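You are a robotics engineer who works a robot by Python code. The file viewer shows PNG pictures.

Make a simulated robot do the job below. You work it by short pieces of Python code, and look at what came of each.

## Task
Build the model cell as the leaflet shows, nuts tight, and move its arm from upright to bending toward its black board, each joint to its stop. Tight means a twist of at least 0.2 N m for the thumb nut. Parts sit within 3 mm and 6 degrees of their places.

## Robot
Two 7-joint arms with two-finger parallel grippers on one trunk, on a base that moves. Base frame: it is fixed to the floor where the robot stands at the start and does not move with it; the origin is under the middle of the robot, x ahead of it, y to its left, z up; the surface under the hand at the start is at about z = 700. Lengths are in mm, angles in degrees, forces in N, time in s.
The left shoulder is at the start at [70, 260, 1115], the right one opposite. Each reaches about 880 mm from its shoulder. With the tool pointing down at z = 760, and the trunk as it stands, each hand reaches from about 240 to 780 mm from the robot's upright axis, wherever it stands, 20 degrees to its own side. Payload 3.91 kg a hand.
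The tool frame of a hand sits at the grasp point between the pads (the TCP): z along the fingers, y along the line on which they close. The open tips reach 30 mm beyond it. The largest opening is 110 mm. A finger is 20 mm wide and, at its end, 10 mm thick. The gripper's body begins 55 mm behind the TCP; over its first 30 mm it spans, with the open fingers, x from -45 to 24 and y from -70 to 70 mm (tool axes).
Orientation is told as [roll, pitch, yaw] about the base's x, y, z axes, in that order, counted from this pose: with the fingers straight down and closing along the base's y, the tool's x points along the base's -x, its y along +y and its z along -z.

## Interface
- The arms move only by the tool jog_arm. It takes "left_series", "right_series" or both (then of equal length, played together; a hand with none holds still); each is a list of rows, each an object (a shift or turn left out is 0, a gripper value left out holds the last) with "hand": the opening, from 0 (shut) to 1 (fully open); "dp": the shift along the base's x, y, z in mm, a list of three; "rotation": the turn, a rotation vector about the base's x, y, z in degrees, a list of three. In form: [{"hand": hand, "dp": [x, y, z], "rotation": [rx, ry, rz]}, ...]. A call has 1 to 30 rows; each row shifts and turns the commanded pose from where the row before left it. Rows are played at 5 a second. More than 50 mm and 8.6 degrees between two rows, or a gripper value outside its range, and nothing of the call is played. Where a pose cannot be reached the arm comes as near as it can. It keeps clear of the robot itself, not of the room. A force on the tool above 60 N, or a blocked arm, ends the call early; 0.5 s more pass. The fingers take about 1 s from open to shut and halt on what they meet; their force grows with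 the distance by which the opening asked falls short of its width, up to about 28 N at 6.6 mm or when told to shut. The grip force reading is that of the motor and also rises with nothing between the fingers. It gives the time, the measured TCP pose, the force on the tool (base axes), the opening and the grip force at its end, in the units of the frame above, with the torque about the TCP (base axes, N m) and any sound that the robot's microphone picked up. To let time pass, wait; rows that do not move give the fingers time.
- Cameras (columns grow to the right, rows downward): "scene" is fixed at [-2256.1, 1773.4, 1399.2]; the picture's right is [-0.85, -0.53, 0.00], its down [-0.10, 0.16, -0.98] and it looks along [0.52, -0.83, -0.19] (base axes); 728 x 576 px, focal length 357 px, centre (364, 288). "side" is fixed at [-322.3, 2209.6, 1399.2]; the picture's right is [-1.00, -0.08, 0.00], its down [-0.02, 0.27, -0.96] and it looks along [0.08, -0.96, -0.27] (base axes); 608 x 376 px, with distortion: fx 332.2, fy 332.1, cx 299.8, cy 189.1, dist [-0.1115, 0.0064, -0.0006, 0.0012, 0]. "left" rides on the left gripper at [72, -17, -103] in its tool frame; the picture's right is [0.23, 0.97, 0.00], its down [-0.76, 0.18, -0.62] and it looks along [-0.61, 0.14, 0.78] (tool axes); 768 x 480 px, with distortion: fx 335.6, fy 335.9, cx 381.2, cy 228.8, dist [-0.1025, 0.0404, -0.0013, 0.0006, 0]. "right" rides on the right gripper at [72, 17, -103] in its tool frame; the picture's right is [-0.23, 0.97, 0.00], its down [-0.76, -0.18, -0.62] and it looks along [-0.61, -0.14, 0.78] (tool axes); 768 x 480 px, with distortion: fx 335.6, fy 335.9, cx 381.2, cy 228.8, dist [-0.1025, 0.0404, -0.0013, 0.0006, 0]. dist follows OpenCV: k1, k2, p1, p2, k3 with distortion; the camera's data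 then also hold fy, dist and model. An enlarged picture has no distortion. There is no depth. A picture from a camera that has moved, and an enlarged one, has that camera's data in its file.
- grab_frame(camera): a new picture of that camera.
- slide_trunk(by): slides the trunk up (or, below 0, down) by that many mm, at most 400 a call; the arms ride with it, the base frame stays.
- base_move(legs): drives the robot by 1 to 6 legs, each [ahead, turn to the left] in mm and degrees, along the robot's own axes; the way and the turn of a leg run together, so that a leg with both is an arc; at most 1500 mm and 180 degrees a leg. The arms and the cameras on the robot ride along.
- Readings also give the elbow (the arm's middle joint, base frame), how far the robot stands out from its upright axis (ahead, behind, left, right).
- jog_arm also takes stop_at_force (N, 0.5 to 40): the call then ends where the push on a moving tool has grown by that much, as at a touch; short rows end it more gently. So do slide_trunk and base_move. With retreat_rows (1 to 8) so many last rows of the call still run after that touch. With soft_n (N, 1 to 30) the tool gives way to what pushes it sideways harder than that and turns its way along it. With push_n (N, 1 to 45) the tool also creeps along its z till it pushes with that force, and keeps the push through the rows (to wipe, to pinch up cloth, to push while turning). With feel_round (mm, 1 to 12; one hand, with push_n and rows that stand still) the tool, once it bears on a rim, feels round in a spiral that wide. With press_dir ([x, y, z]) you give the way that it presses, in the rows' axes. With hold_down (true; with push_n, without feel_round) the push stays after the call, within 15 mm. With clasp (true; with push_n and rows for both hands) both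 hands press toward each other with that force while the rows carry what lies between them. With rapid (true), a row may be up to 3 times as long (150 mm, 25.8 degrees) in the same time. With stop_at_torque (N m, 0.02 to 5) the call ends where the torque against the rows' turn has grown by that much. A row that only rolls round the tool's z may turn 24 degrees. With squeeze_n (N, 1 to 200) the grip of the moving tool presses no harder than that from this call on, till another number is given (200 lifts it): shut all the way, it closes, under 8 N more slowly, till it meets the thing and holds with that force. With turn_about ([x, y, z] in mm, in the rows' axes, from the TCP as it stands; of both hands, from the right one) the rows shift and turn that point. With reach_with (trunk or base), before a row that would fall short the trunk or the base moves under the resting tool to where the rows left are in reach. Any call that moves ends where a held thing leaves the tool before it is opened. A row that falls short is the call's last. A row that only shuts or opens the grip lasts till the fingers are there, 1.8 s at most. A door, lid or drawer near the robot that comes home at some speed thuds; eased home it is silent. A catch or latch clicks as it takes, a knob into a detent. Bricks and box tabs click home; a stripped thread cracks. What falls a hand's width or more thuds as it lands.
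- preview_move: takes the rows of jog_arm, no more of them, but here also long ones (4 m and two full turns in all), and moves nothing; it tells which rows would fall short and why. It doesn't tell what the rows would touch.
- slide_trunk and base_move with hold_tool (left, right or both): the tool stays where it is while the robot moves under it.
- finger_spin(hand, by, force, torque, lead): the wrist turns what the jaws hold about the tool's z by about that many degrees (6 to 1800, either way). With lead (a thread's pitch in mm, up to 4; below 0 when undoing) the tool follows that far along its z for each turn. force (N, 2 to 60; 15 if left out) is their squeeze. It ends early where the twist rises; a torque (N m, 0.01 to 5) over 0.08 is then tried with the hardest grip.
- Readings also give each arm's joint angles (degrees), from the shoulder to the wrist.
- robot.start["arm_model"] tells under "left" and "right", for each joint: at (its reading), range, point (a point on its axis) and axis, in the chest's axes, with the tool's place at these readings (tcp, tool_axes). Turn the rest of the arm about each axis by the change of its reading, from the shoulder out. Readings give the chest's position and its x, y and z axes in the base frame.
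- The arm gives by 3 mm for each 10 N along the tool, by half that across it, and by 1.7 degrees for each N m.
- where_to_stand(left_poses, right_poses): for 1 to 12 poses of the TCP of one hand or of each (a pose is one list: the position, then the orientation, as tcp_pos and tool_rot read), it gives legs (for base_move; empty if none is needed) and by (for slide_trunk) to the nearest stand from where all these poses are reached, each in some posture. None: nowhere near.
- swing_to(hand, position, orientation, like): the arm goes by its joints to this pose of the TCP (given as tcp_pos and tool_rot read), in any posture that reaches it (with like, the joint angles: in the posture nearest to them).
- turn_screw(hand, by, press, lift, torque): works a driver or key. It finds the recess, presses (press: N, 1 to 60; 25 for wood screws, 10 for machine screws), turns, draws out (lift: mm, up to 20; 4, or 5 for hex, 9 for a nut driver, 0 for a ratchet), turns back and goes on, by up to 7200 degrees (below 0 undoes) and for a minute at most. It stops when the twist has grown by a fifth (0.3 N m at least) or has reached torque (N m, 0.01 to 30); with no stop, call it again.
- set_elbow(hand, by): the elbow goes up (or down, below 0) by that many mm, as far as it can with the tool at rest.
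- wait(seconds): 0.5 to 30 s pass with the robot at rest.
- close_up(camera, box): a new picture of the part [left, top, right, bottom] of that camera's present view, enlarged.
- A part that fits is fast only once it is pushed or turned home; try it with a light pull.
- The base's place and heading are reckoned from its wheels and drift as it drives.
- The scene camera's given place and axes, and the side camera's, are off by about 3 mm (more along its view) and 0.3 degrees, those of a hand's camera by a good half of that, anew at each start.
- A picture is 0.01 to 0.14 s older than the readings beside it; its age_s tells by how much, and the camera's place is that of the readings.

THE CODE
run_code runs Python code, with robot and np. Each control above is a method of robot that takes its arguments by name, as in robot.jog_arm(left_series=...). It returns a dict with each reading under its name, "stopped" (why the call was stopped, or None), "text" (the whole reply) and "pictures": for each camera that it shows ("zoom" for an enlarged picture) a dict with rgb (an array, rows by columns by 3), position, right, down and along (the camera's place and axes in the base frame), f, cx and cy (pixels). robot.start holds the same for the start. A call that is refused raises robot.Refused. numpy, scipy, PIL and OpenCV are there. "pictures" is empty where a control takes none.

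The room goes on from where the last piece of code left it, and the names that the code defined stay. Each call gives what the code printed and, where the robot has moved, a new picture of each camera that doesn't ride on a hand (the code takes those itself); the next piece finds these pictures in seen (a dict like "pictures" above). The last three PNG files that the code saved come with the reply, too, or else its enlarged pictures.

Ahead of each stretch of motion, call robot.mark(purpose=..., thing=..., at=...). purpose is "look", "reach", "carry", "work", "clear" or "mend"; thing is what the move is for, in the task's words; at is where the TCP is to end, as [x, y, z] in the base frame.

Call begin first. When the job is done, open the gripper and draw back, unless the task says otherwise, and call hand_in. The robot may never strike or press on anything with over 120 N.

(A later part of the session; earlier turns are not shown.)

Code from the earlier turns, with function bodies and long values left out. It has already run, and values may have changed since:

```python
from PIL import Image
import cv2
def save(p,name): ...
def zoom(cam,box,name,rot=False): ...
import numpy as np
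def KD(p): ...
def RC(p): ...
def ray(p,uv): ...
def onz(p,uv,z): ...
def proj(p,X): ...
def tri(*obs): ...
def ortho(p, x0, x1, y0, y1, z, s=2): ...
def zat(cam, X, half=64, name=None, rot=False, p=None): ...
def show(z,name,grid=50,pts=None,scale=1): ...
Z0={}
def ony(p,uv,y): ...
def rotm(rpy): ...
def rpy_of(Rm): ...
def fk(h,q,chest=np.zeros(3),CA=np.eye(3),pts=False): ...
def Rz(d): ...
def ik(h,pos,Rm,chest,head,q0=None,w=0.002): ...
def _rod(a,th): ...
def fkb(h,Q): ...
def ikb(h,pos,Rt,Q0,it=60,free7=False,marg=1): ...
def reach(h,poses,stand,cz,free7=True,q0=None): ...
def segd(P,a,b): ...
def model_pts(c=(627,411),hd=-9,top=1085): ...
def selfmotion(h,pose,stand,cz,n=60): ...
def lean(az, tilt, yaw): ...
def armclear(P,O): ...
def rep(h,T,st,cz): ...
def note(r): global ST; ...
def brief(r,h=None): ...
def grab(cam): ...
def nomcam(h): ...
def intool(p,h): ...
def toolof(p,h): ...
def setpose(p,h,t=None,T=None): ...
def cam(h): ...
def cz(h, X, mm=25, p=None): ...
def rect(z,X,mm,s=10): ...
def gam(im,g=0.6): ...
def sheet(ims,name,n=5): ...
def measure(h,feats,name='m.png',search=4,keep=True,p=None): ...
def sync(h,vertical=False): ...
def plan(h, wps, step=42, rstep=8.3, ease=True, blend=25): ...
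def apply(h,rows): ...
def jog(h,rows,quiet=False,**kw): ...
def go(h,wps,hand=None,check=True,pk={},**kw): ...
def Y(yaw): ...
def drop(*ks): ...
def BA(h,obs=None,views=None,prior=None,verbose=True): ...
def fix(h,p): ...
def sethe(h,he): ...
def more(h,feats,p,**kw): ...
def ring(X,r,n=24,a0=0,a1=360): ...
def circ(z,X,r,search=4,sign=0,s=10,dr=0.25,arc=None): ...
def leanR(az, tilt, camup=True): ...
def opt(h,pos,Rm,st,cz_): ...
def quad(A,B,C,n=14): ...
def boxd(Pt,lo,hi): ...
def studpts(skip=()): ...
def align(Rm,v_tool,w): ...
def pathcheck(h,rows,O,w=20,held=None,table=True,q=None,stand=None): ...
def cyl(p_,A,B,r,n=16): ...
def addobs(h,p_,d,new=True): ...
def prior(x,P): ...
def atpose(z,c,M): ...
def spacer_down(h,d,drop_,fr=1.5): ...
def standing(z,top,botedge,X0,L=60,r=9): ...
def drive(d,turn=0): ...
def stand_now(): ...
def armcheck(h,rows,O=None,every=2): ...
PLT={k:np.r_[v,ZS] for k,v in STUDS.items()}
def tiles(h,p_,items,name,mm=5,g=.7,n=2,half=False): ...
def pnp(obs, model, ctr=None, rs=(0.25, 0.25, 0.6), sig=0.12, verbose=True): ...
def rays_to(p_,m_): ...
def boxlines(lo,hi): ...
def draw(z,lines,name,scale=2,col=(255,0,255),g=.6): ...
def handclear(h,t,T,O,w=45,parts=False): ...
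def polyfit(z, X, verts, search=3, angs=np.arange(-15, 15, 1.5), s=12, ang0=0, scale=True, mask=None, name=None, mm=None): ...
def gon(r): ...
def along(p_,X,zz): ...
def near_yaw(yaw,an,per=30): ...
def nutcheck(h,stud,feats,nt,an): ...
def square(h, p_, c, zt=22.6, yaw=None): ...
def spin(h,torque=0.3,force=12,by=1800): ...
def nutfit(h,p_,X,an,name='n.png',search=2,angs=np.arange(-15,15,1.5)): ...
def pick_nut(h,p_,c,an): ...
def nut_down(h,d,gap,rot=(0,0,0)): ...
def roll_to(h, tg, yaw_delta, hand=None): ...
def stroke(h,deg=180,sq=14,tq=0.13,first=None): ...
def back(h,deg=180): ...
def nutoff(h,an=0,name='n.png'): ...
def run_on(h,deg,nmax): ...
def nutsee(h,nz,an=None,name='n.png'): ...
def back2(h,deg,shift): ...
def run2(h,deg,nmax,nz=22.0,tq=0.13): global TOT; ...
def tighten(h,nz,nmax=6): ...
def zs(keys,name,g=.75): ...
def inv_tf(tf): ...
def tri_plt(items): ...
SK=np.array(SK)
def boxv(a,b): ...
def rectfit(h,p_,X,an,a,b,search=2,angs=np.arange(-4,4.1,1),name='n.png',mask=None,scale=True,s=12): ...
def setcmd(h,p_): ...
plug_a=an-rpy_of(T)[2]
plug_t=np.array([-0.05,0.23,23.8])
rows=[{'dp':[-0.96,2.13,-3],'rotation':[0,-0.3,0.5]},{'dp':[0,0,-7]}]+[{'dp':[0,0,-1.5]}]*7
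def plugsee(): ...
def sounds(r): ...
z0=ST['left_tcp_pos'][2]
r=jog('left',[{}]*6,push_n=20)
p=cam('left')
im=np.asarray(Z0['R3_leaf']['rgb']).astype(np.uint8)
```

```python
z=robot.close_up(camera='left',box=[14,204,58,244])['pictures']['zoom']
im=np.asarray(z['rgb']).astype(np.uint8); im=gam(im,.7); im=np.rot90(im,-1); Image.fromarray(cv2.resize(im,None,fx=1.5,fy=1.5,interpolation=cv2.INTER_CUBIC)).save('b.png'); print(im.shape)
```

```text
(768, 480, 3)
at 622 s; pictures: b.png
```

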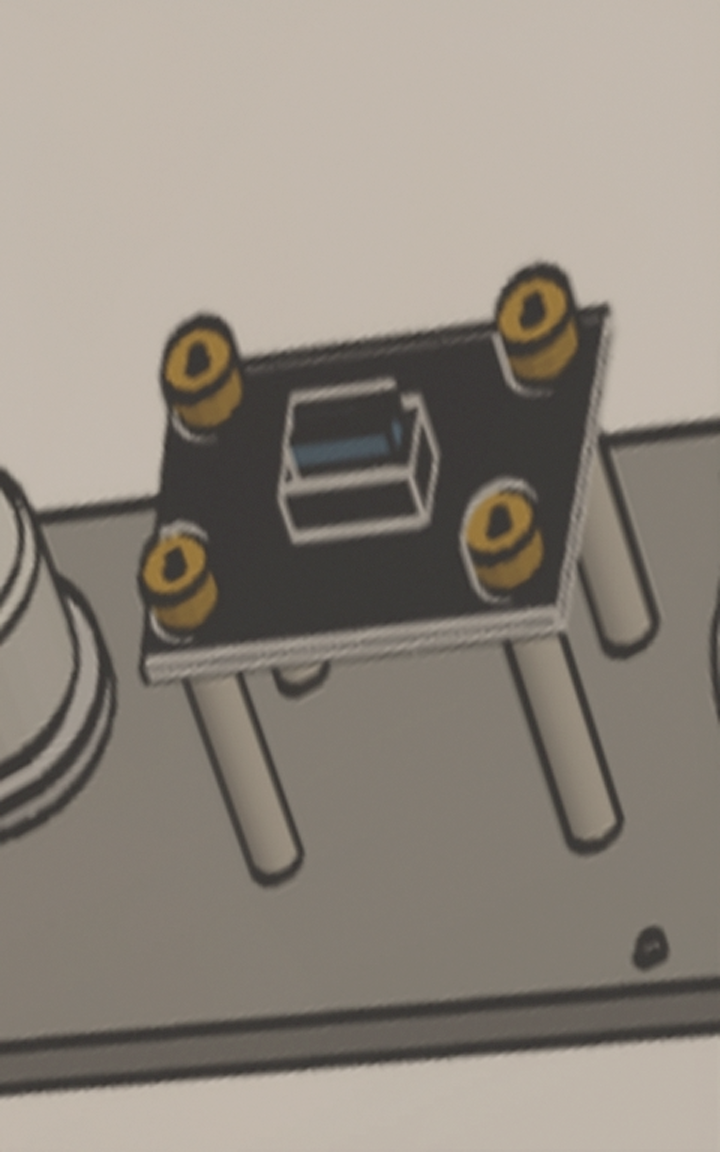

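```python
robot.mark(purpose='work',thing='blue plug: light pull',at=[569.6,248.6,819])
r=robot.wait(seconds=0.5); note(r); print(r['left_force'],r['left_tcp_pos']); sync('left')
z0=ST['left_tcp_pos'][2]
r=jog('left',[{'dp':[0,0,0.7]}]*4,stop_at_force=4); print(r['left_force'],'went',r['left_tcp_pos'][2]-z0,sounds(r))
p,z=plugsee()
```

```text
[-0.2, 2.1, 19.2] [569.6, 248.6, 817.7]
left pos [570.8, 248.5, 818.3] rot [-0.1, 0.0, 81.7] F [0.9, -0.3, 0.1] T [-0.02, 0.0, 0.0] w 12.9 g 24.8 q [100.0, -12.2, -120.4, 63.8, -64.3, 22.7, -103.3] elb [456.5, 451.0, 1160.8]
t 623.2 base [10.2, 348.6, -6.5] chest [10.3, 345.3, 1112.0] stopped stopped in row 2 (left hand): the force on the tool changed by as much as was asked; the commanded pose now lies on the row's line, as far along as the tool got
["left joints allow a turn about the tool's z of: [90.0, -280.0]", "stopped in row 2 (left hand): the force on the tool changed by as much as was asked; the commanded pose now lies on the row's line, as far along as the tool got"]
  off cmd [ 1.2 -0.1 -2.2]
[0.9, -0.3, 0.1] went 0.599999999999909 []
FL [614.16 298.47 787.3 ] r 1.96
NR [527.48 195.33 787.3 ] r 1.97
shift [ 1.43  3.07 -0.65] turn [ 0.02 -0.02  0.4 ] res {'FL': np.float64(0.01), 'NR': np.float64(0.01)}
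delta [-0.07 -0.53] depth in 4.0748693925419275
at 623 s; pictures: scene, side, m.png, c.png
```

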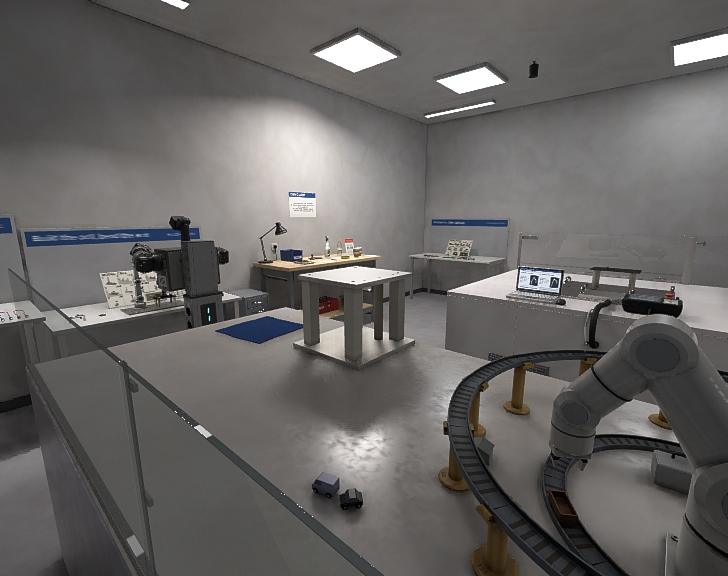

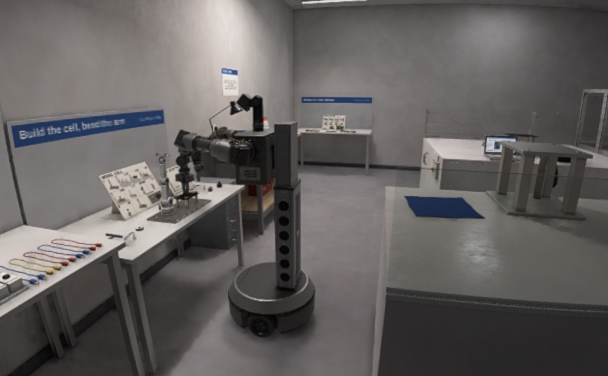

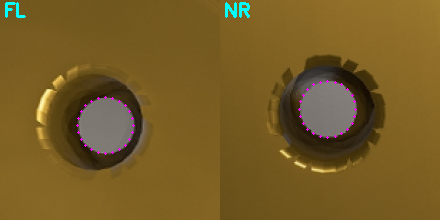

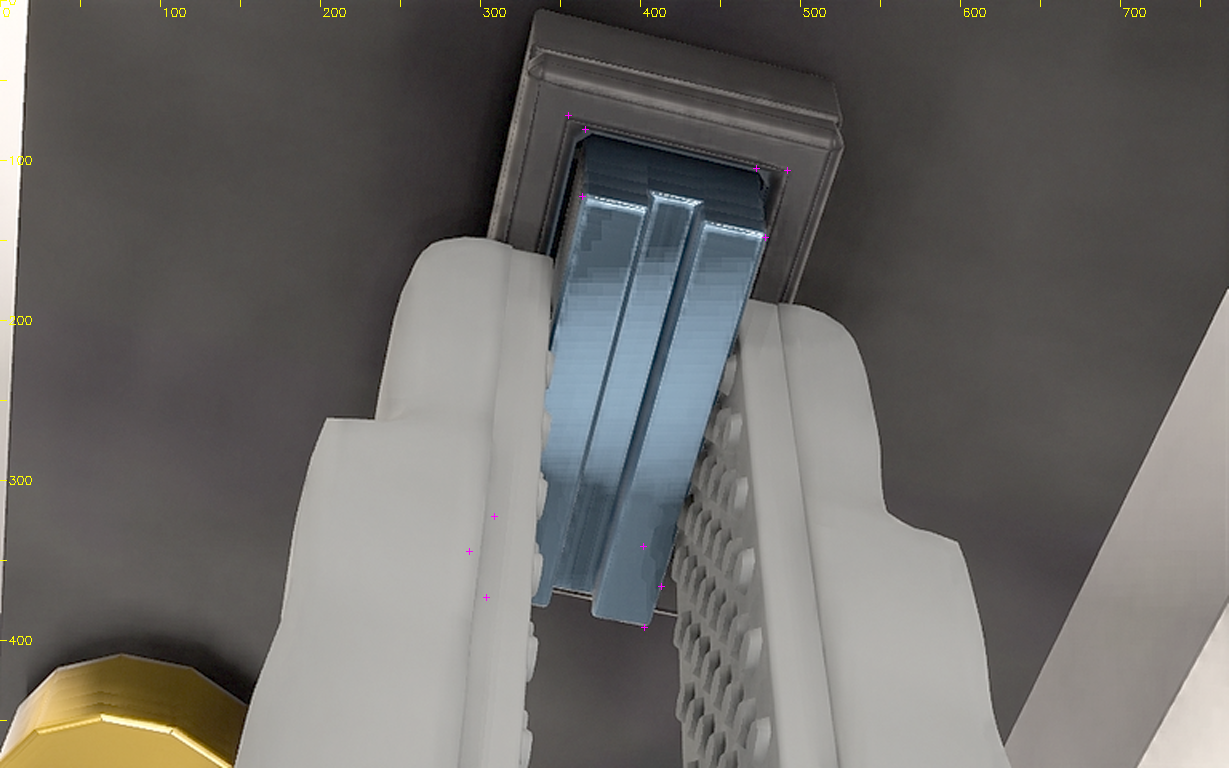

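```python
z0=ST['left_tcp_pos'][2]
r=jog('left',[{'dp':[0,0,0.7]}]*3+[{}]*2); print(r['left_force'],r.get('left_mean force'),'went',r['left_tcp_pos'][2]-z0,sounds(r))
p,z=plugsee()
```

```text
left pos [571.5, 248.9, 819.2] rot [0.0, -0.1, 81.6] F [-0.3, -0.4, -1.3] T [-0.01, 0.04, -0.01] w 12.9 g 25.1 q [100.1, -12.3, -120.4, 63.6, -64.4, 22.9, -103.4] elb [455.7, 447.7, 1161.1]
t 624.4 base [10.1, 348.6, -6.5] chest [10.6, 345.3, 1112.1] stopped None
["left joints allow a turn about the tool's z of: [90.0, -280.0]"]
  off cmd [ 0.7  0.4 -1.2]
[-0.3, -0.4, -1.3] [-0.7, 0.14, 0.01] went 0.900000000000091 []
FL [613.43 298.23 787.3 ] r 1.97
NR [526.35 194.69 787.3 ] r 1.99
shift [ 0.53  2.33 -0.1 ] turn [ 0.02 -0.02  0.38] res {'FL': np.float64(0.01), 'NR': np.float64(0.01)}
delta [-0.68 -0.1 ] depth in 2.195717897796044
at 624 s; pictures: scene, side, m.png, c.png
```

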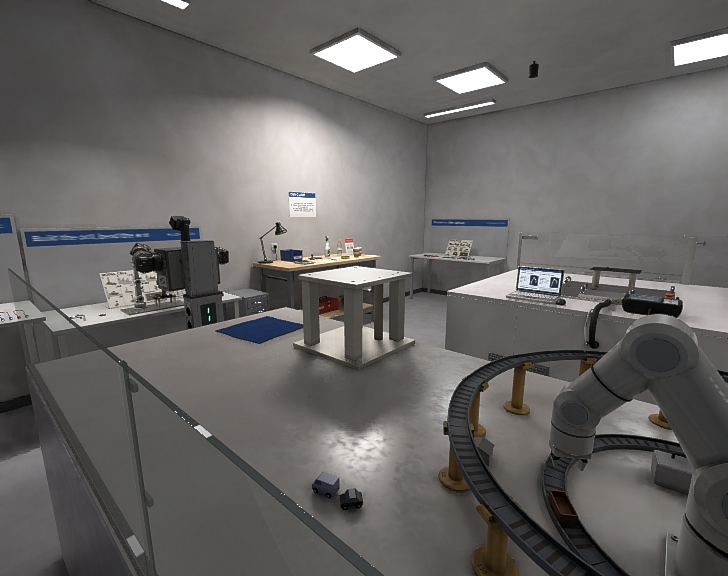

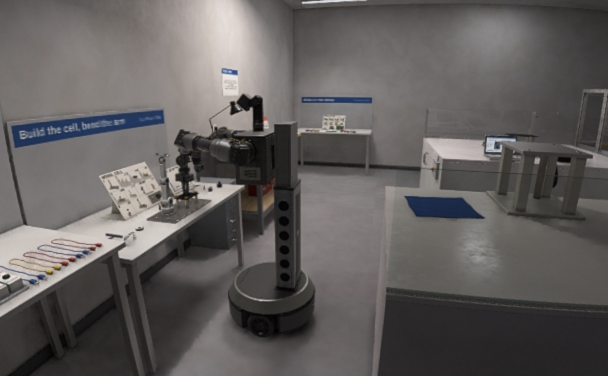

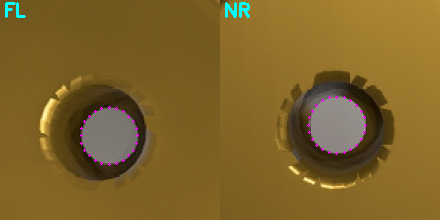

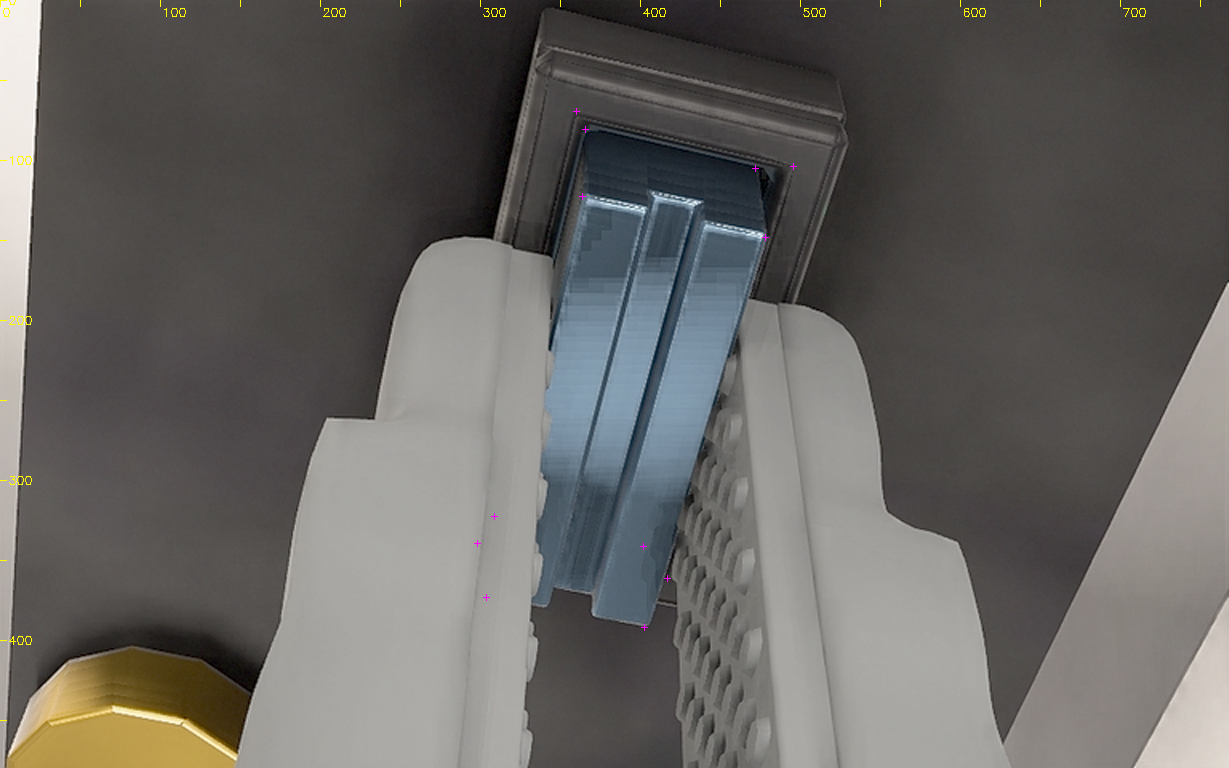

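```python
robot.mark(purpose='work',thing='blue plug: grip higher and press home',at=[570.5,248.6,821])
jog('left',[{'dp':[-0.6,0,-1.7]}],quiet=True)
r=jog('left',[{'hand':21/110}],quiet=True)
r=jog('left',[{'dp':[0,0,3.4]}])
p=cam('left'); t,T=p['tool']
m=measure('left',{k:(PLT[k]+[1,2.5,0],2.0,0,.35) for k in ('FL','FR','NR') if 8<proj(p,PLT[k]+[2,2.5,0])[1]},p=p,search=3,keep=False)
tf,x=pnp(rays_to(p,m),PLT); SKw=tf(SK); S=SKw.mean(0)
c,an=rectfit('left',p,S+[0,0,7],81.4,35.8,13.2,search=2.5); print('plug top',c,an,'over rim',c[2]-S[2],'xy',c[:2]-S[:2],'in tool',T.T@(c-t),'rim in tool',T.T@(S-t))
o=np.array(p['position']); c2=o+(c-o)*(np.dot(S[:2]-o[:2],c[:2]-o[:2])/np.dot(c[:2]-o[:2],c[:2]-o[:2])); print('if centred: over rim',c2[2]-S[2])
```

```text
left pos [570.1, 249.0, 820.0] rot [0.0, -0.1, 81.6] F [0.1, 0.7, 0.6] T [0.03, 0.0, 0.0] w 20.8 g 0.1 q [100.3, -12.0, -120.1, 64.3, -64.5, 22.7, -103.1] elb [455.2, 450.5, 1163.5]
t 626.2 base [10.1, 348.6, -6.5] chest [10.5, 345.4, 1112.2] stopped None
["left joints allow a turn about the tool's z of: [90.0, -280.0]"]
  off cmd [-0.1  0.5 -2.1]
FL [613.05 298.11 787.3 ] r 1.94
NR [526.47 194.88 787.3 ] r 1.97
shift [ 0.38  2.67 -0.66] turn [ 0.02 -0.02  0.46] res {'FL': np.float64(0.01), 'NR': np.float64(0.01)}
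plug top [569.9  247.33 793.67] 81.5285347512304 over rim 7.218500037273202 xy [-0.49 -0.14] in tool [ 0.87 -0.24 27.64] rim in tool [ 0.66 -0.69 34.86]
if centred: over rim 7.035738456532954
at 626 s; pictures: scene, side, m.png, n.png
```

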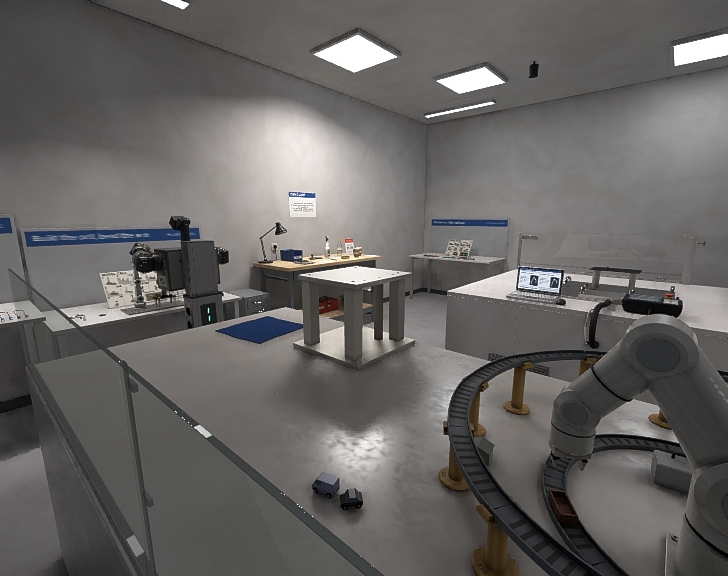

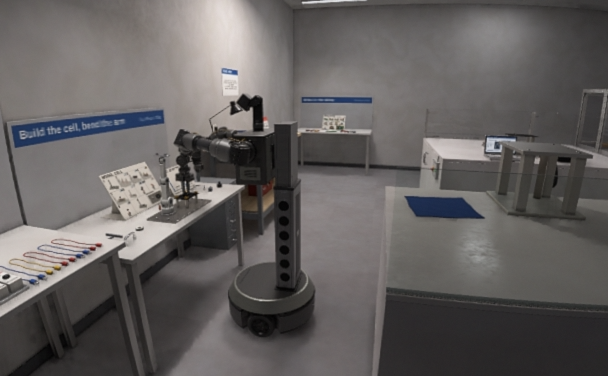

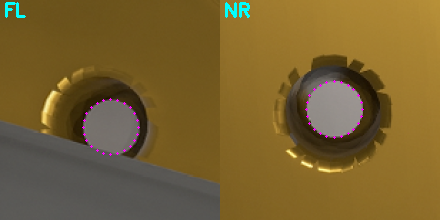

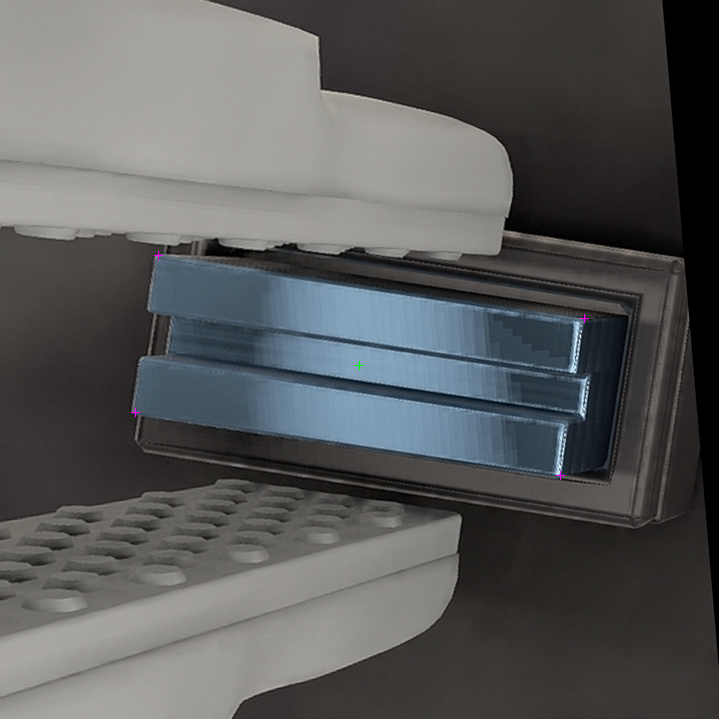

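```python
r=jog('left',[{'hand':0}],squeeze_n=200); 
def plugstate():
    p=cam('left'); t,T=p['tool']
    m=measure('left',{k:(PLT[k]+[1,2.5,0],2.0,0,.35) for k in ('FL','FR','NR') if 8<proj(p,PLT[k]+[2,2.5,0])[1]},p=p,search=3,keep=False)
    tf,x=pnp(rays_to(p,m),PLT,verbose=False); S=tf(SK).mean(0)
    c,an=rectfit('left',p,S+[0,0,6.5],81.4,35.8,13.2,search=2.5); o=np.array(p['position']); c2=o+(c-o)*(np.dot(S[:2]-o[:2],c[:2]-o[:2])/np.dot(c[:2]-o[:2],c[:2]-o[:2]))
    print('over rim %.2f (centred %.2f)'%(c[2]-S[2],c2[2]-S[2]),'xy',c[:2]-S[:2],'an %.1f'%an,'in tool',T.T@(c2-t),'rim in tool',T.T@(S-t)); return p
z0=ST['left_tcp_pos'][2]
r=jog('left',[{}]*7,push_n=22); print('went',z0-r['left_tcp_pos'][2],sounds(r))
p=plugstate()
```

```text
left pos [570.5, 248.8, 819.9] rot [0.0, -0.2, 81.6] F [1.3, -0.8, 0.4] T [-0.01, -0.01, 0.01] w 12.7 g 27.7 q [100.3, -12.1, -120.1, 64.2, -64.5, 22.7, -103.1] elb [455.2, 450.5, 1163.5]
t 627.1 base [10.1, 348.6, -6.5] chest [10.6, 345.3, 1112.2] stopped None
["left joints allow a turn about the tool's z of: [90.0, -280.0]"]
  off cmd [ 0.3  0.3 -2.2]
left pos [570.5, 248.7, 819.5] rot [-0.3, 0.0, 81.7] F [-1.1, 1.5, 22.2] T [0.05, 0.05, -0.02] w 12.7 g 28.2 q [100.1, -12.3, -120.4, 63.6, -64.3, 22.7, -103.3] elb [456.0, 448.8, 1161.5]
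t 628.7 base [10.1, 348.6, -6.5] chest [7.4, 345.7, 1113.5] stopped None
["left joints allow a turn about the tool's z of: [90.0, -280.0]"]
  off cmd [ 0.3  0.2 -2.6]
went 0.39999999999997726 []
FL [615.33 299.74 787.3 ] r 1.99
NR [527.53 195.44 787.3 ] r 1.99
over rim 6.67 (centred 6.64) xy [-0.41 -0.05] an 81.8 in tool [ 0.49  0.3  27.88] rim in tool [ 0.4  -0.06 34.51]
at 629 s; pictures: scene, side, m.png, n.png
```

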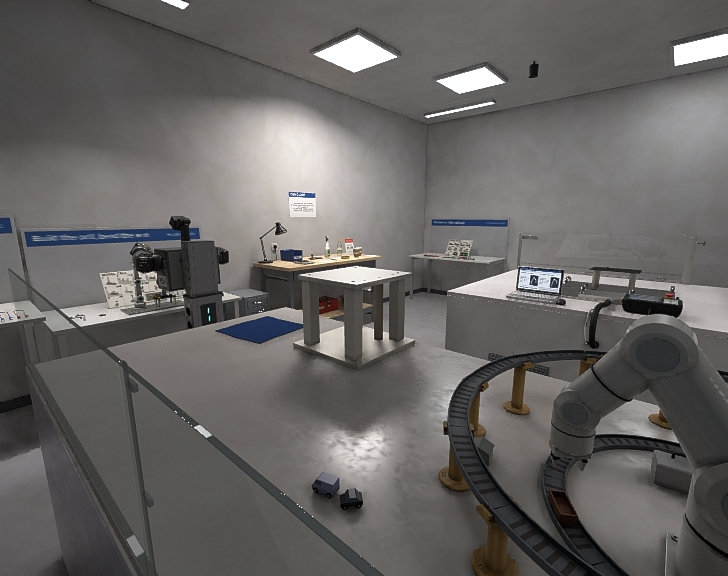

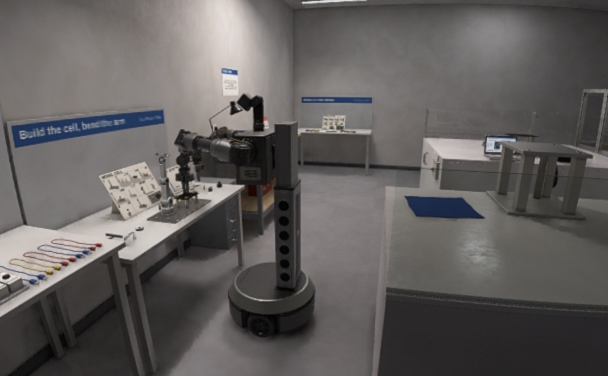

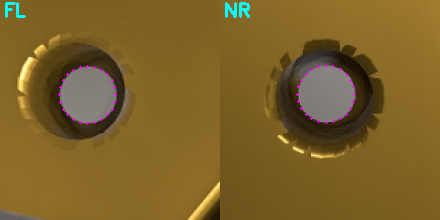

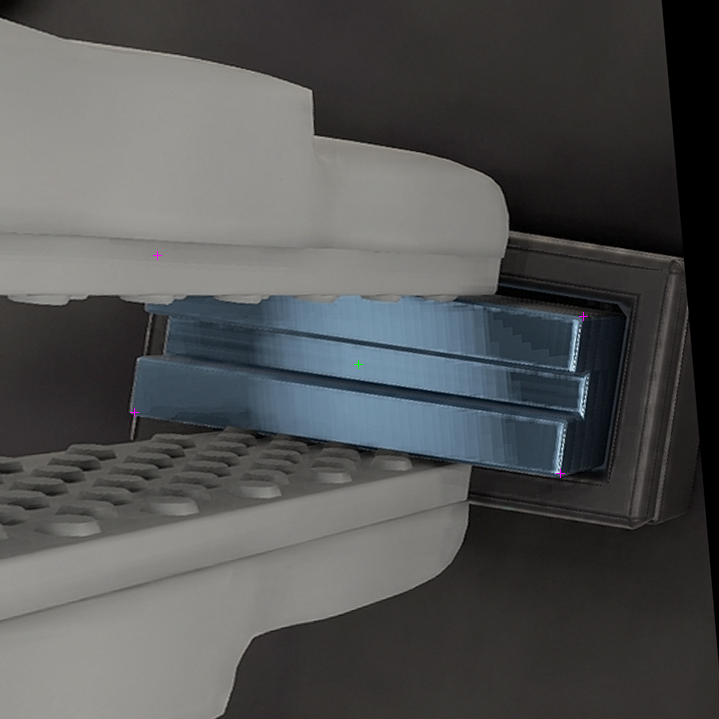

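```python
def pulltest(h,n=3,d=0.7,back=False):
    sync(h); z0=ST[h+'_tcp_pos'][2]
    r=jog(h,[{'dp':[0,0,0.5]}]*2,stop_at_force=30,quiet=True); print('relaxed',r[h+'_force'],r[h+'_tcp_pos'])
    return r
robot.mark(purpose='work',thing='blue plug: light pull',at=[570.5,248.7,821])
sync('left'); z0=ST['left_tcp_pos'][2]
r=jog('left',[{'dp':[0,0,0.7]}]*3+[{}]*3); print(r['left_force'],r.get('left_mean force'),'went',r['left_tcp_pos'][2]-z0,sounds(r))
p=plugstate()
```

```text
left pos [570.5, 248.6, 819.5] rot [-0.3, 0.0, 81.7] F [0.5, 2.3, 16.3] T [0.01, -0.01, -0.02] w 12.7 g 27.6 q [100.2, -12.2, -120.3, 63.9, -64.4, 22.6, -103.2] elb [454.0, 450.0, 1163.2]
t 630.0 base [10.1, 348.6, -6.5] chest [8.3, 346.2, 1112.1] stopped None
["left joints allow a turn about the tool's z of: [90.0, -280.0]"]
  off cmd [ 0.  -0.1 -2.1]
[0.5, 2.3, 16.3] [0.46, 2.53, 17.38] went 0.0 []
FL [615.36 299.69 787.3 ] r 1.99
NR [527.61 195.44 787.3 ] r 2.00
over rim 6.84 (centred 6.58) xy [-0.39 -0.17] an 81.8 in tool [ 0.45  0.31 27.92] rim in tool [ 0.37 -0.05 34.51]
at 630 s; pictures: scene, side, m.png, n.png
```

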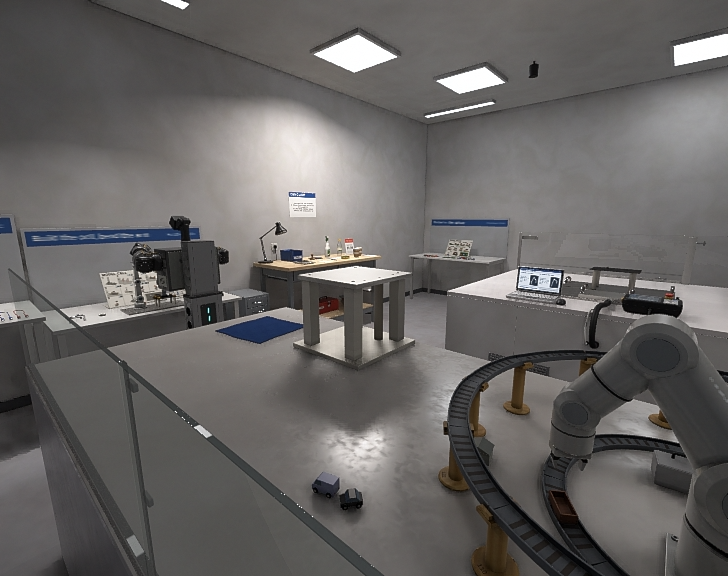

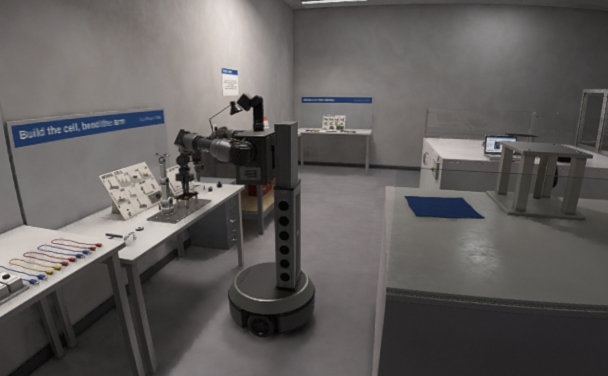

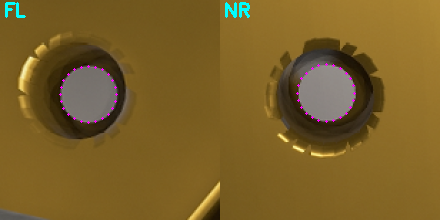

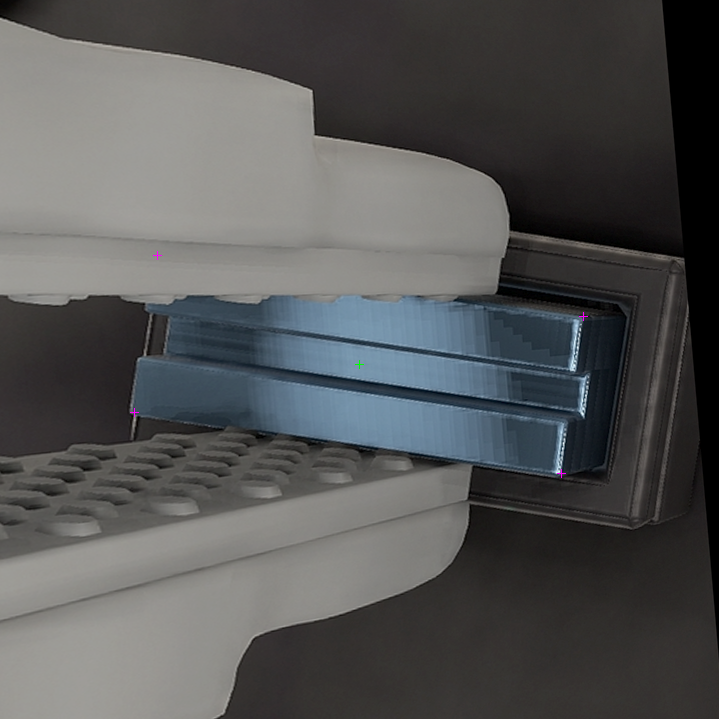

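```python
r=jog('left',[{'dp':[0,0,2.2]},{'dp':[0,0,2.2]},{'dp':[0,0,1.4]},{'dp':[0,0,1.0]}]+[{}]*3); print(r['left_force'],r.get('left_mean force'),'went',r['left_tcp_pos'][2]-z0,sounds(r))
p=plugstate()
```

```text
left pos [570.5, 249.5, 820.3] rot [-0.1, -0.1, 81.6] F [0.2, 0.3, 2.7] T [-0.01, 0.0, 0.0] w 12.7 g 27.4 q [100.3, -12.2, -120.2, 64.0, -64.5, 22.8, -103.2] elb [456.0, 447.6, 1163.0]
t 631.5 base [10.1, 348.6, -6.5] chest [9.8, 345.6, 1112.6] stopped None
["left joints allow a turn about the tool's z of: [90.0, -280.0]"]
  off cmd [ 0.   0.8 -8.1]
[0.2, 0.3, 2.7] [-0.19, 0.59, 2.67] went 0.7999999999999545 []
FL [614.63 299.64 787.3 ] r 1.98
NR [527.3  195.87 787.3 ] r 1.99
over rim 5.52 (centred 4.31) xy [-0.6  -0.74] an 81.7 in tool [ 0.54  0.71 30.39] rim in tool [ 0.38  0.07 34.71]
at 632 s; pictures: scene, side, m.png, n.png
```

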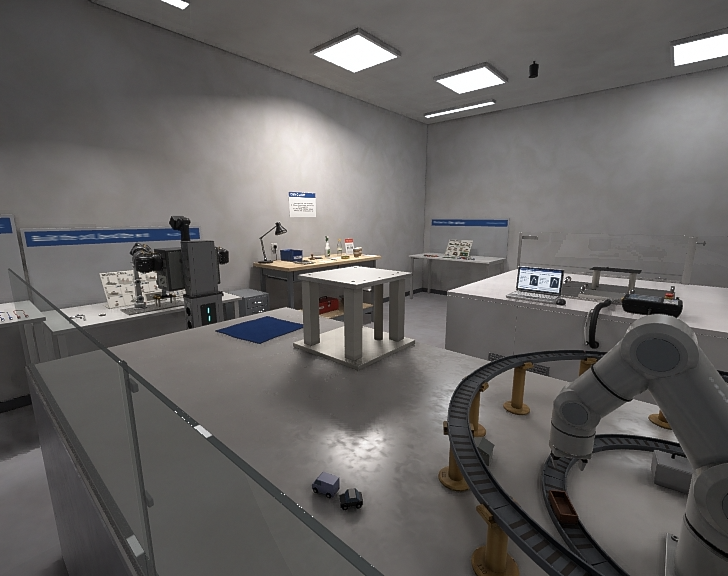

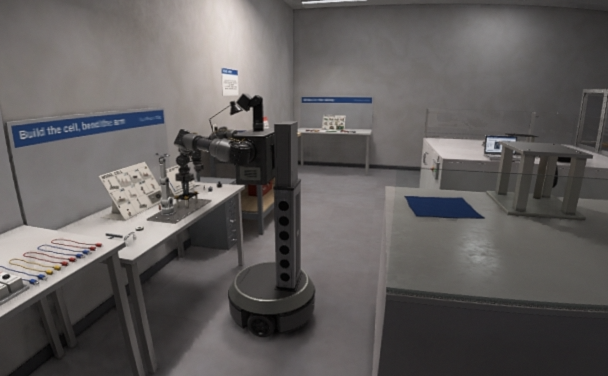

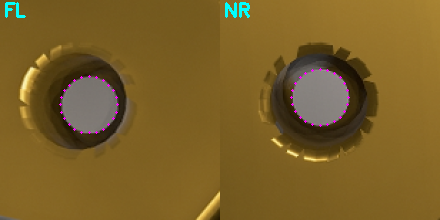

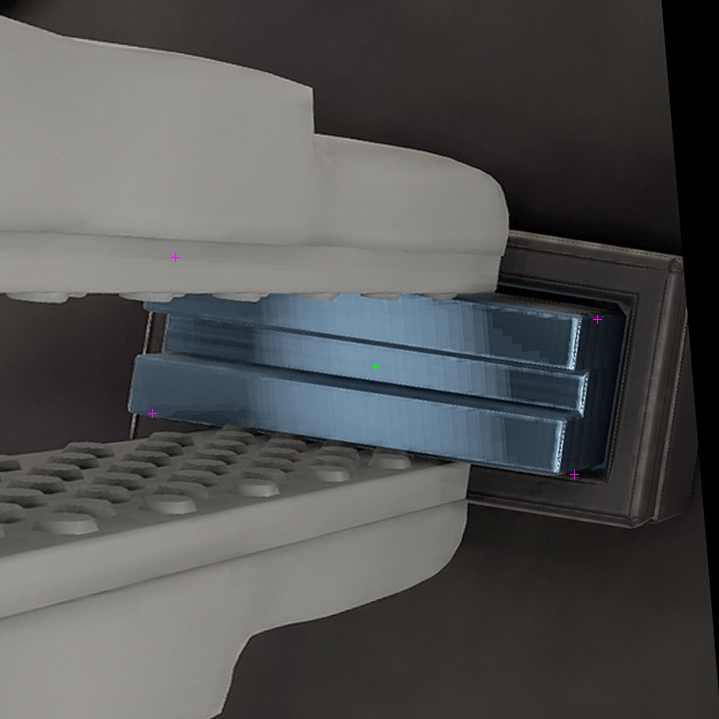

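```python
r=jog('left',[{'dp':[0,0,1.3]},{'dp':[0,0,1.0]},{'dp':[0,0,1.0]}]+[{}]*3); print(r['left_force'],r.get('left_mean force'),'went',r['left_tcp_pos'][2]-z0,sounds(r))
p=plugstate()
```

```text
left pos [569.5, 249.0, 822.0] rot [-0.1, -0.1, 81.5] F [2.1, -1.5, -0.5] T [-0.01, -0.07, -0.04] w 12.7 g 27.8 q [100.6, -11.9, -120.0, 64.6, -64.5, 22.6, -103.0] elb [455.7, 452.9, 1165.7]
t 632.8 base [10.1, 348.6, -6.5] chest [10.3, 345.4, 1112.6] stopped None
["left joints allow a turn about the tool's z of: [90.0, -280.0]"]
  off cmd [-1.   0.3 -9.7]
[2.1, -1.5, -0.5] [1.57, -0.14, -0.61] went 2.5 []
FL [614.72 299.63 787.3 ] r 1.99
NR [526.85 195.4  787.3 ] r 2.00
over rim 7.41 (centred 7.09) xy [-0.77 -0.24] an 81.3 in tool [ 1.01  0.59 29.56] rim in tool [ 0.83 -0.16 36.65]
at 633 s; pictures: scene, side, m.png, n.png
```

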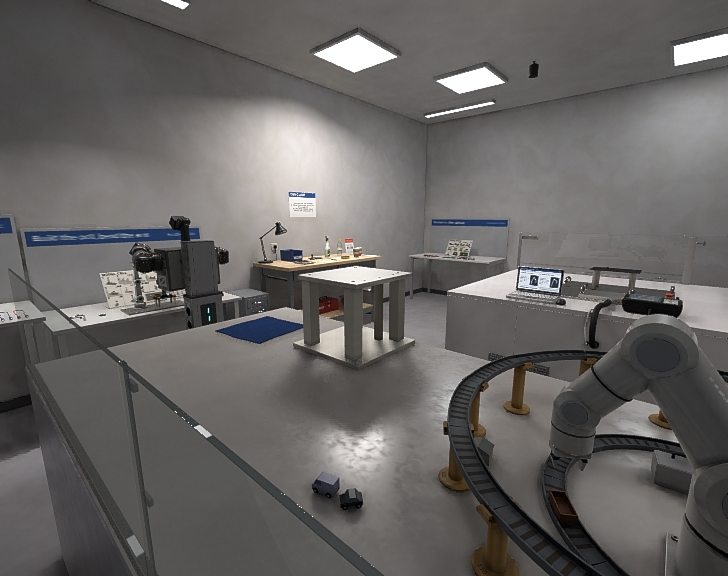

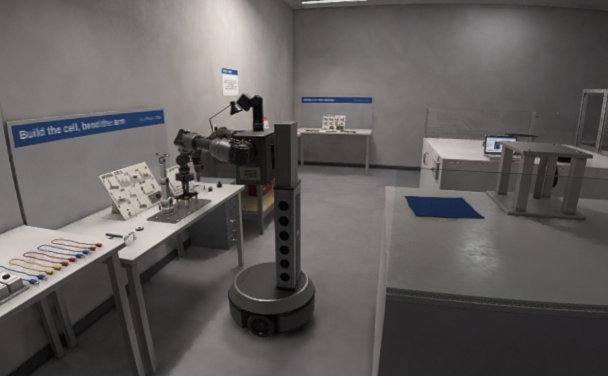

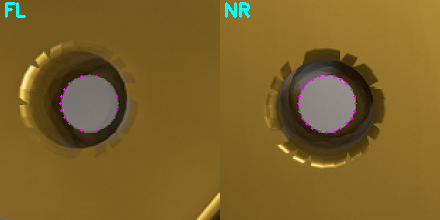

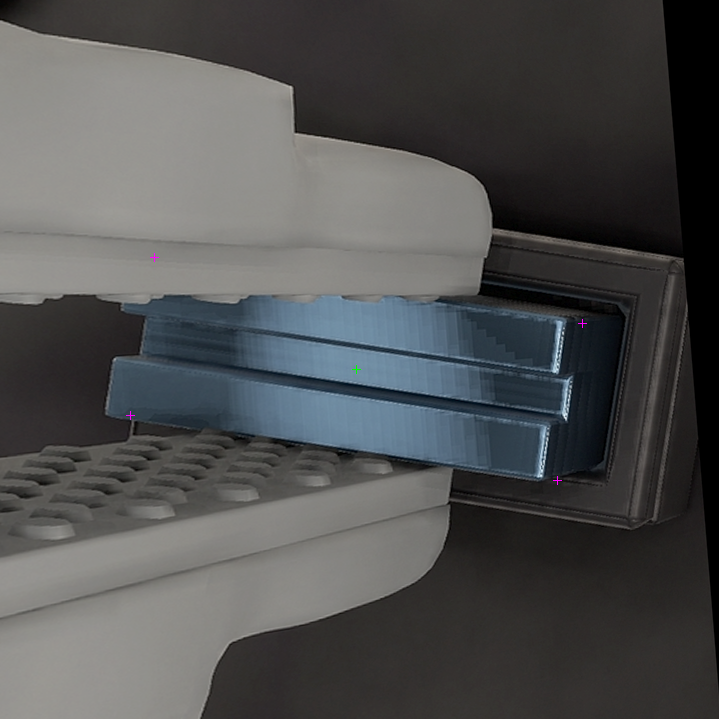

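```python
robot.mark(purpose='mend',thing='blue plug: lift clear',at=[570,248.7,835])
sync('left')
r=jog('left',[{'dp':[0,0,5]},{'dp':[0.3,0,8]}])
p=cam('left'); t,T=p['tool']
m=measure('left',{k:(PLT[k]+[1,2.5,0],2.0,0,.35) for k in ('FL','FR','NR') if 8<proj(p,PLT[k]+[2,2.5,0])[1]},p=p,search=3,keep=False)
tf,x=pnp(rays_to(p,m),PLT); SKw=tf(SK); S=SKw.mean(0); sa=np.degrees(np.arctan2(*(SKw[1]-SKw[0]+SKw[2]-SKw[3])[1::-1]))
c,an=rectfit('left',p,t+T@np.array([.45,.3,27.9]),rpy_of(T)[2],35.8,13.2,search=1,scale=False); print('in tool',T.T@(c-t),an-rpy_of(T)[2])
print('socket',S,sa,'plug',c,an,'delta',S[:2]-c[:2],'gap',c[2]-12-S[2],rpy_of(T))
V=np.c_[boxv(36,13.4),np.zeros(4)]@Rz(an).T
z=cz('left',c-[0,0,12],28,p); z['rgb']=gam(z['rgb'],.6); show(z,'c.png',pts=np.r_[SKw,c+V,c+V-[0,0,12]],scale=1.6)
```

```text
left pos [570.6, 248.5, 834.3] rot [0.0, -0.1, 81.6] F [-0.5, 0.0, -0.6] T [-0.02, -0.05, 0.01] w 12.7 g 27.7 q [101.8, -11.9, -119.4, 64.8, -65.3, 23.7, -103.0] elb [453.9, 449.3, 1171.8]
t 633.7 base [10.1, 348.6, -6.5] chest [10.2, 345.5, 1112.6] stopped None
["left joints allow a turn about the tool's z of: [90.0, -280.0]"]
  off cmd [ 0.8 -0.5 -0.7]
FL [614.32 298.92 787.3 ] r 1.97
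NR [527.19 195.51 787.3 ] r 1.98
shift [ 1.4   3.13 -0.18] turn [ 0.02 -0.01  0.33] res {'FL': np.float64(0.01), 'NR': np.float64(0.01)}
in tool [-0.09  0.34 27.9 ] 0.04700641666569538
socket [571.41 247.93 786.93] 81.37265278563324 plug [570.74 248.16 808.01] 81.53347803351747 delta [ 0.67 -0.23] gap 9.080167750162332 [-0.01 -0.09 81.49]
at 634 s; pictures: scene, side, m.png, n.png, c.png
```

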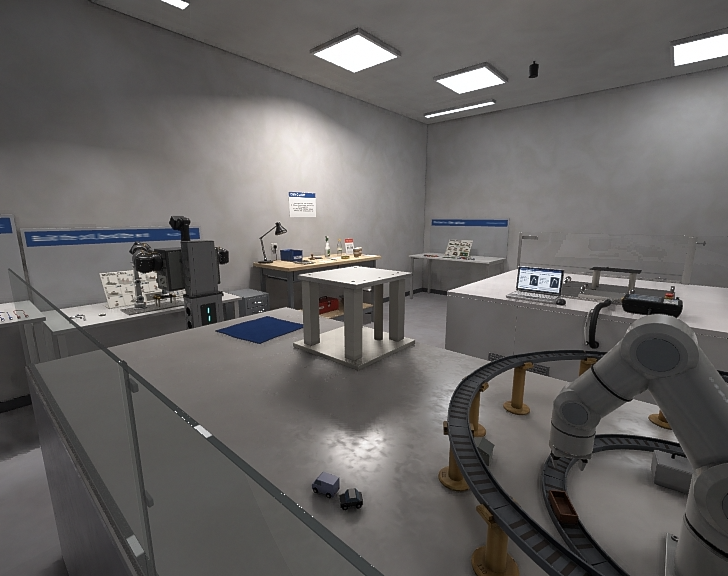

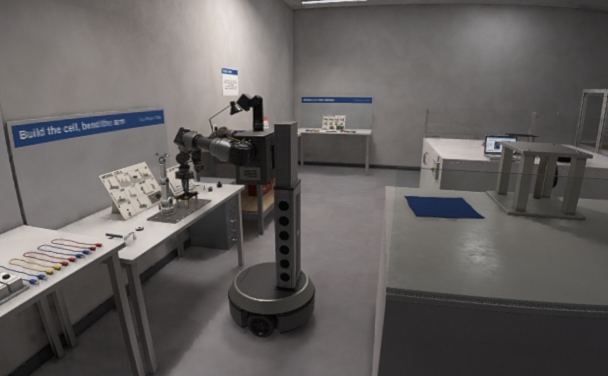

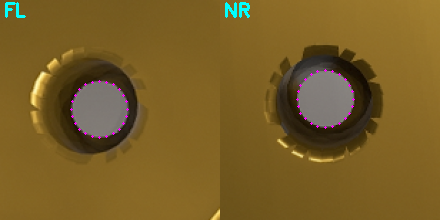

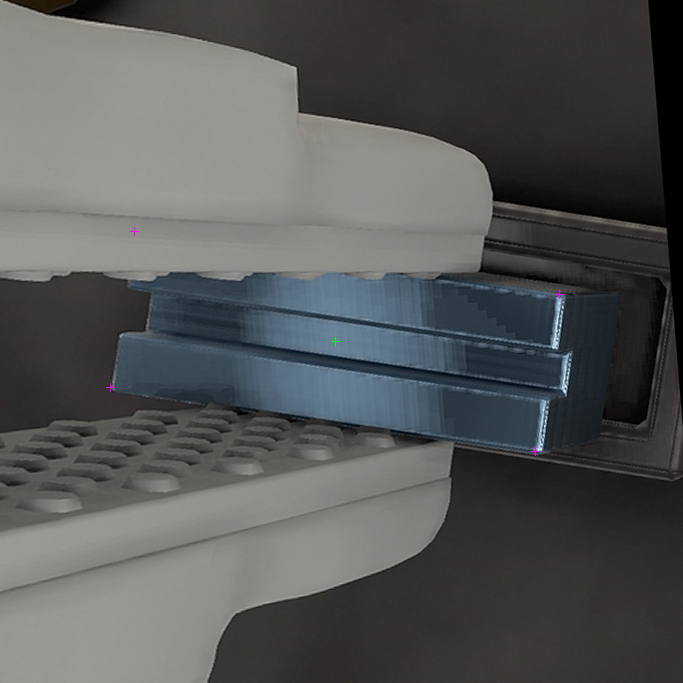

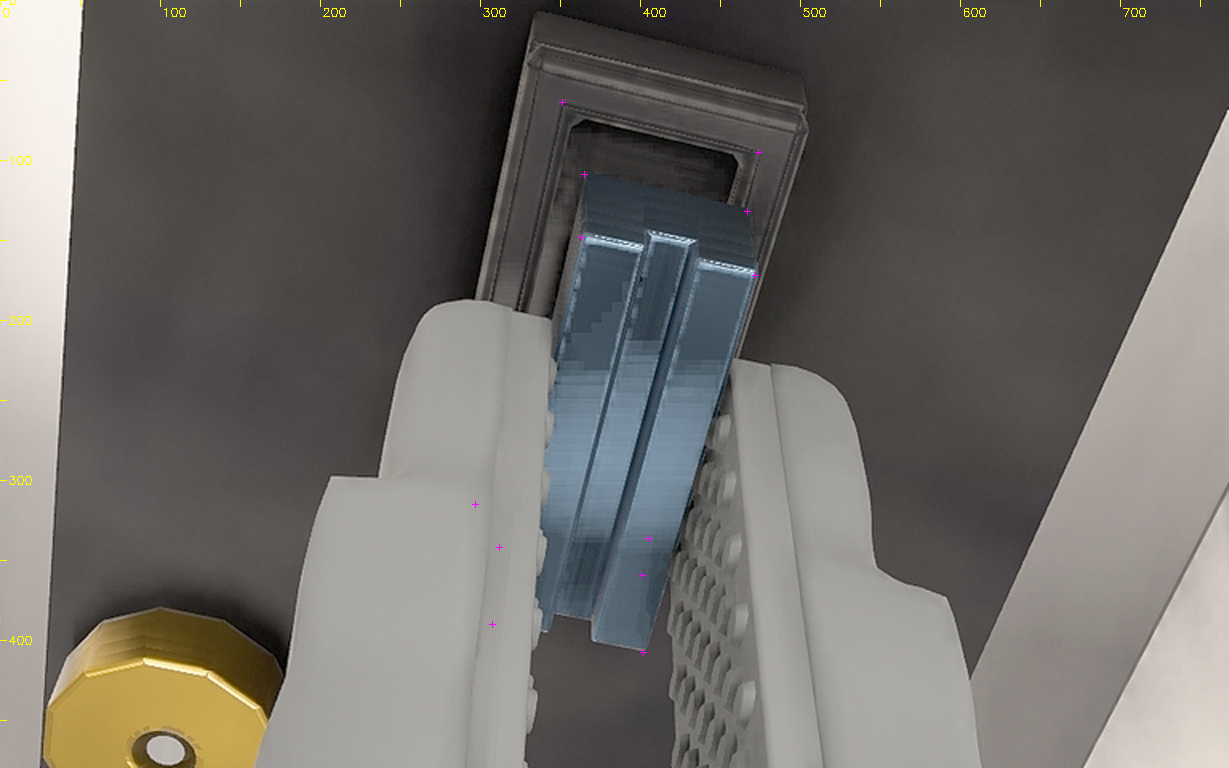

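```python
robot.mark(purpose='work',thing='blue plug: press home',at=[571,248.3,819])
z0=ST['left_tcp_pos'][2]
r=jog('left',[{'dp':[0.4,-0.2,-3]},{'dp':[0,0,-4]}]+[{'dp':[0,0,-1.5]}]*8,stop_at_force=3); print('went',z0-r['left_tcp_pos'][2],sounds(r))
p=plugstate()
r=jog('left',[{}]*8,push_n=26); print('went',z0-r['left_tcp_pos'][2],sounds(r))
p=plugstate()
```

```text
left pos [571.5, 248.4, 821.2] rot [0.0, -0.2, 81.6] F [-0.9, 0.3, 0.7] T [-0.02, 0.01, 0.0] w 12.7 g 28.2 q [100.3, -12.3, -120.3, 63.7, -64.5, 23.0, -103.4] elb [455.7, 450.0, 1161.3]
t 636.0 base [10.1, 348.6, -6.5] chest [9.9, 345.5, 1112.6] stopped stopped in row 9 (left hand): the force on the tool changed by as much as was asked; the commanded pose now lies on the row's line, as far along as the tool got
["left joints allow a turn about the tool's z of: [90.0, -280.0]", "stopped in row 9 (left hand): the force on the tool changed by as much as was asked; the commanded pose now lies on the row's line, as far along as the tool got"]
  off cmd [ 1.3 -0.4  5.2]
went 13.099999999999909 []
FL [613.89 301.08 787.3 ] r 1.99
NR [526.2  196.54 787.3 ] r 2.00
over rim 5.50 (centred 3.96) xy [-0.11 -0.89] an 81.7 in tool [ 0.39  0.76 30.64] rim in tool [ 0.36  0.59 34.6 ]
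left pos [571.1, 248.2, 820.2] rot [-0.4, 0.0, 81.8] F [-1.7, 2.4, 25.1] T [0.03, 0.06, -0.05] w 12.8 g 27.9 q [99.9, -12.4, -120.6, 63.2, -64.2, 22.8, -103.5] elb [455.1, 448.5, 1160.4]
t 638.0 base [10.1, 348.6, -6.5] chest [7.8, 344.5, 1112.9] stopped None
["left joints allow a turn about the tool's z of: [90.0, -290.0]"]
  off cmd [-0.4 -0.2 -1. ]
went 14.099999999999909 []
FL [613.95 299.47 787.3 ] r 1.99
NR [526.35 195.28 787.3 ] r 1.99
over rim 5.16 (centred 3.77) xy [ 0.03 -0.8 ] an 81.6 in tool [ 0.24  0.75 29.3 ] rim in tool [ 0.23  0.75 33.08]
at 638 s; pictures: scene, side, m.png, n.png
```

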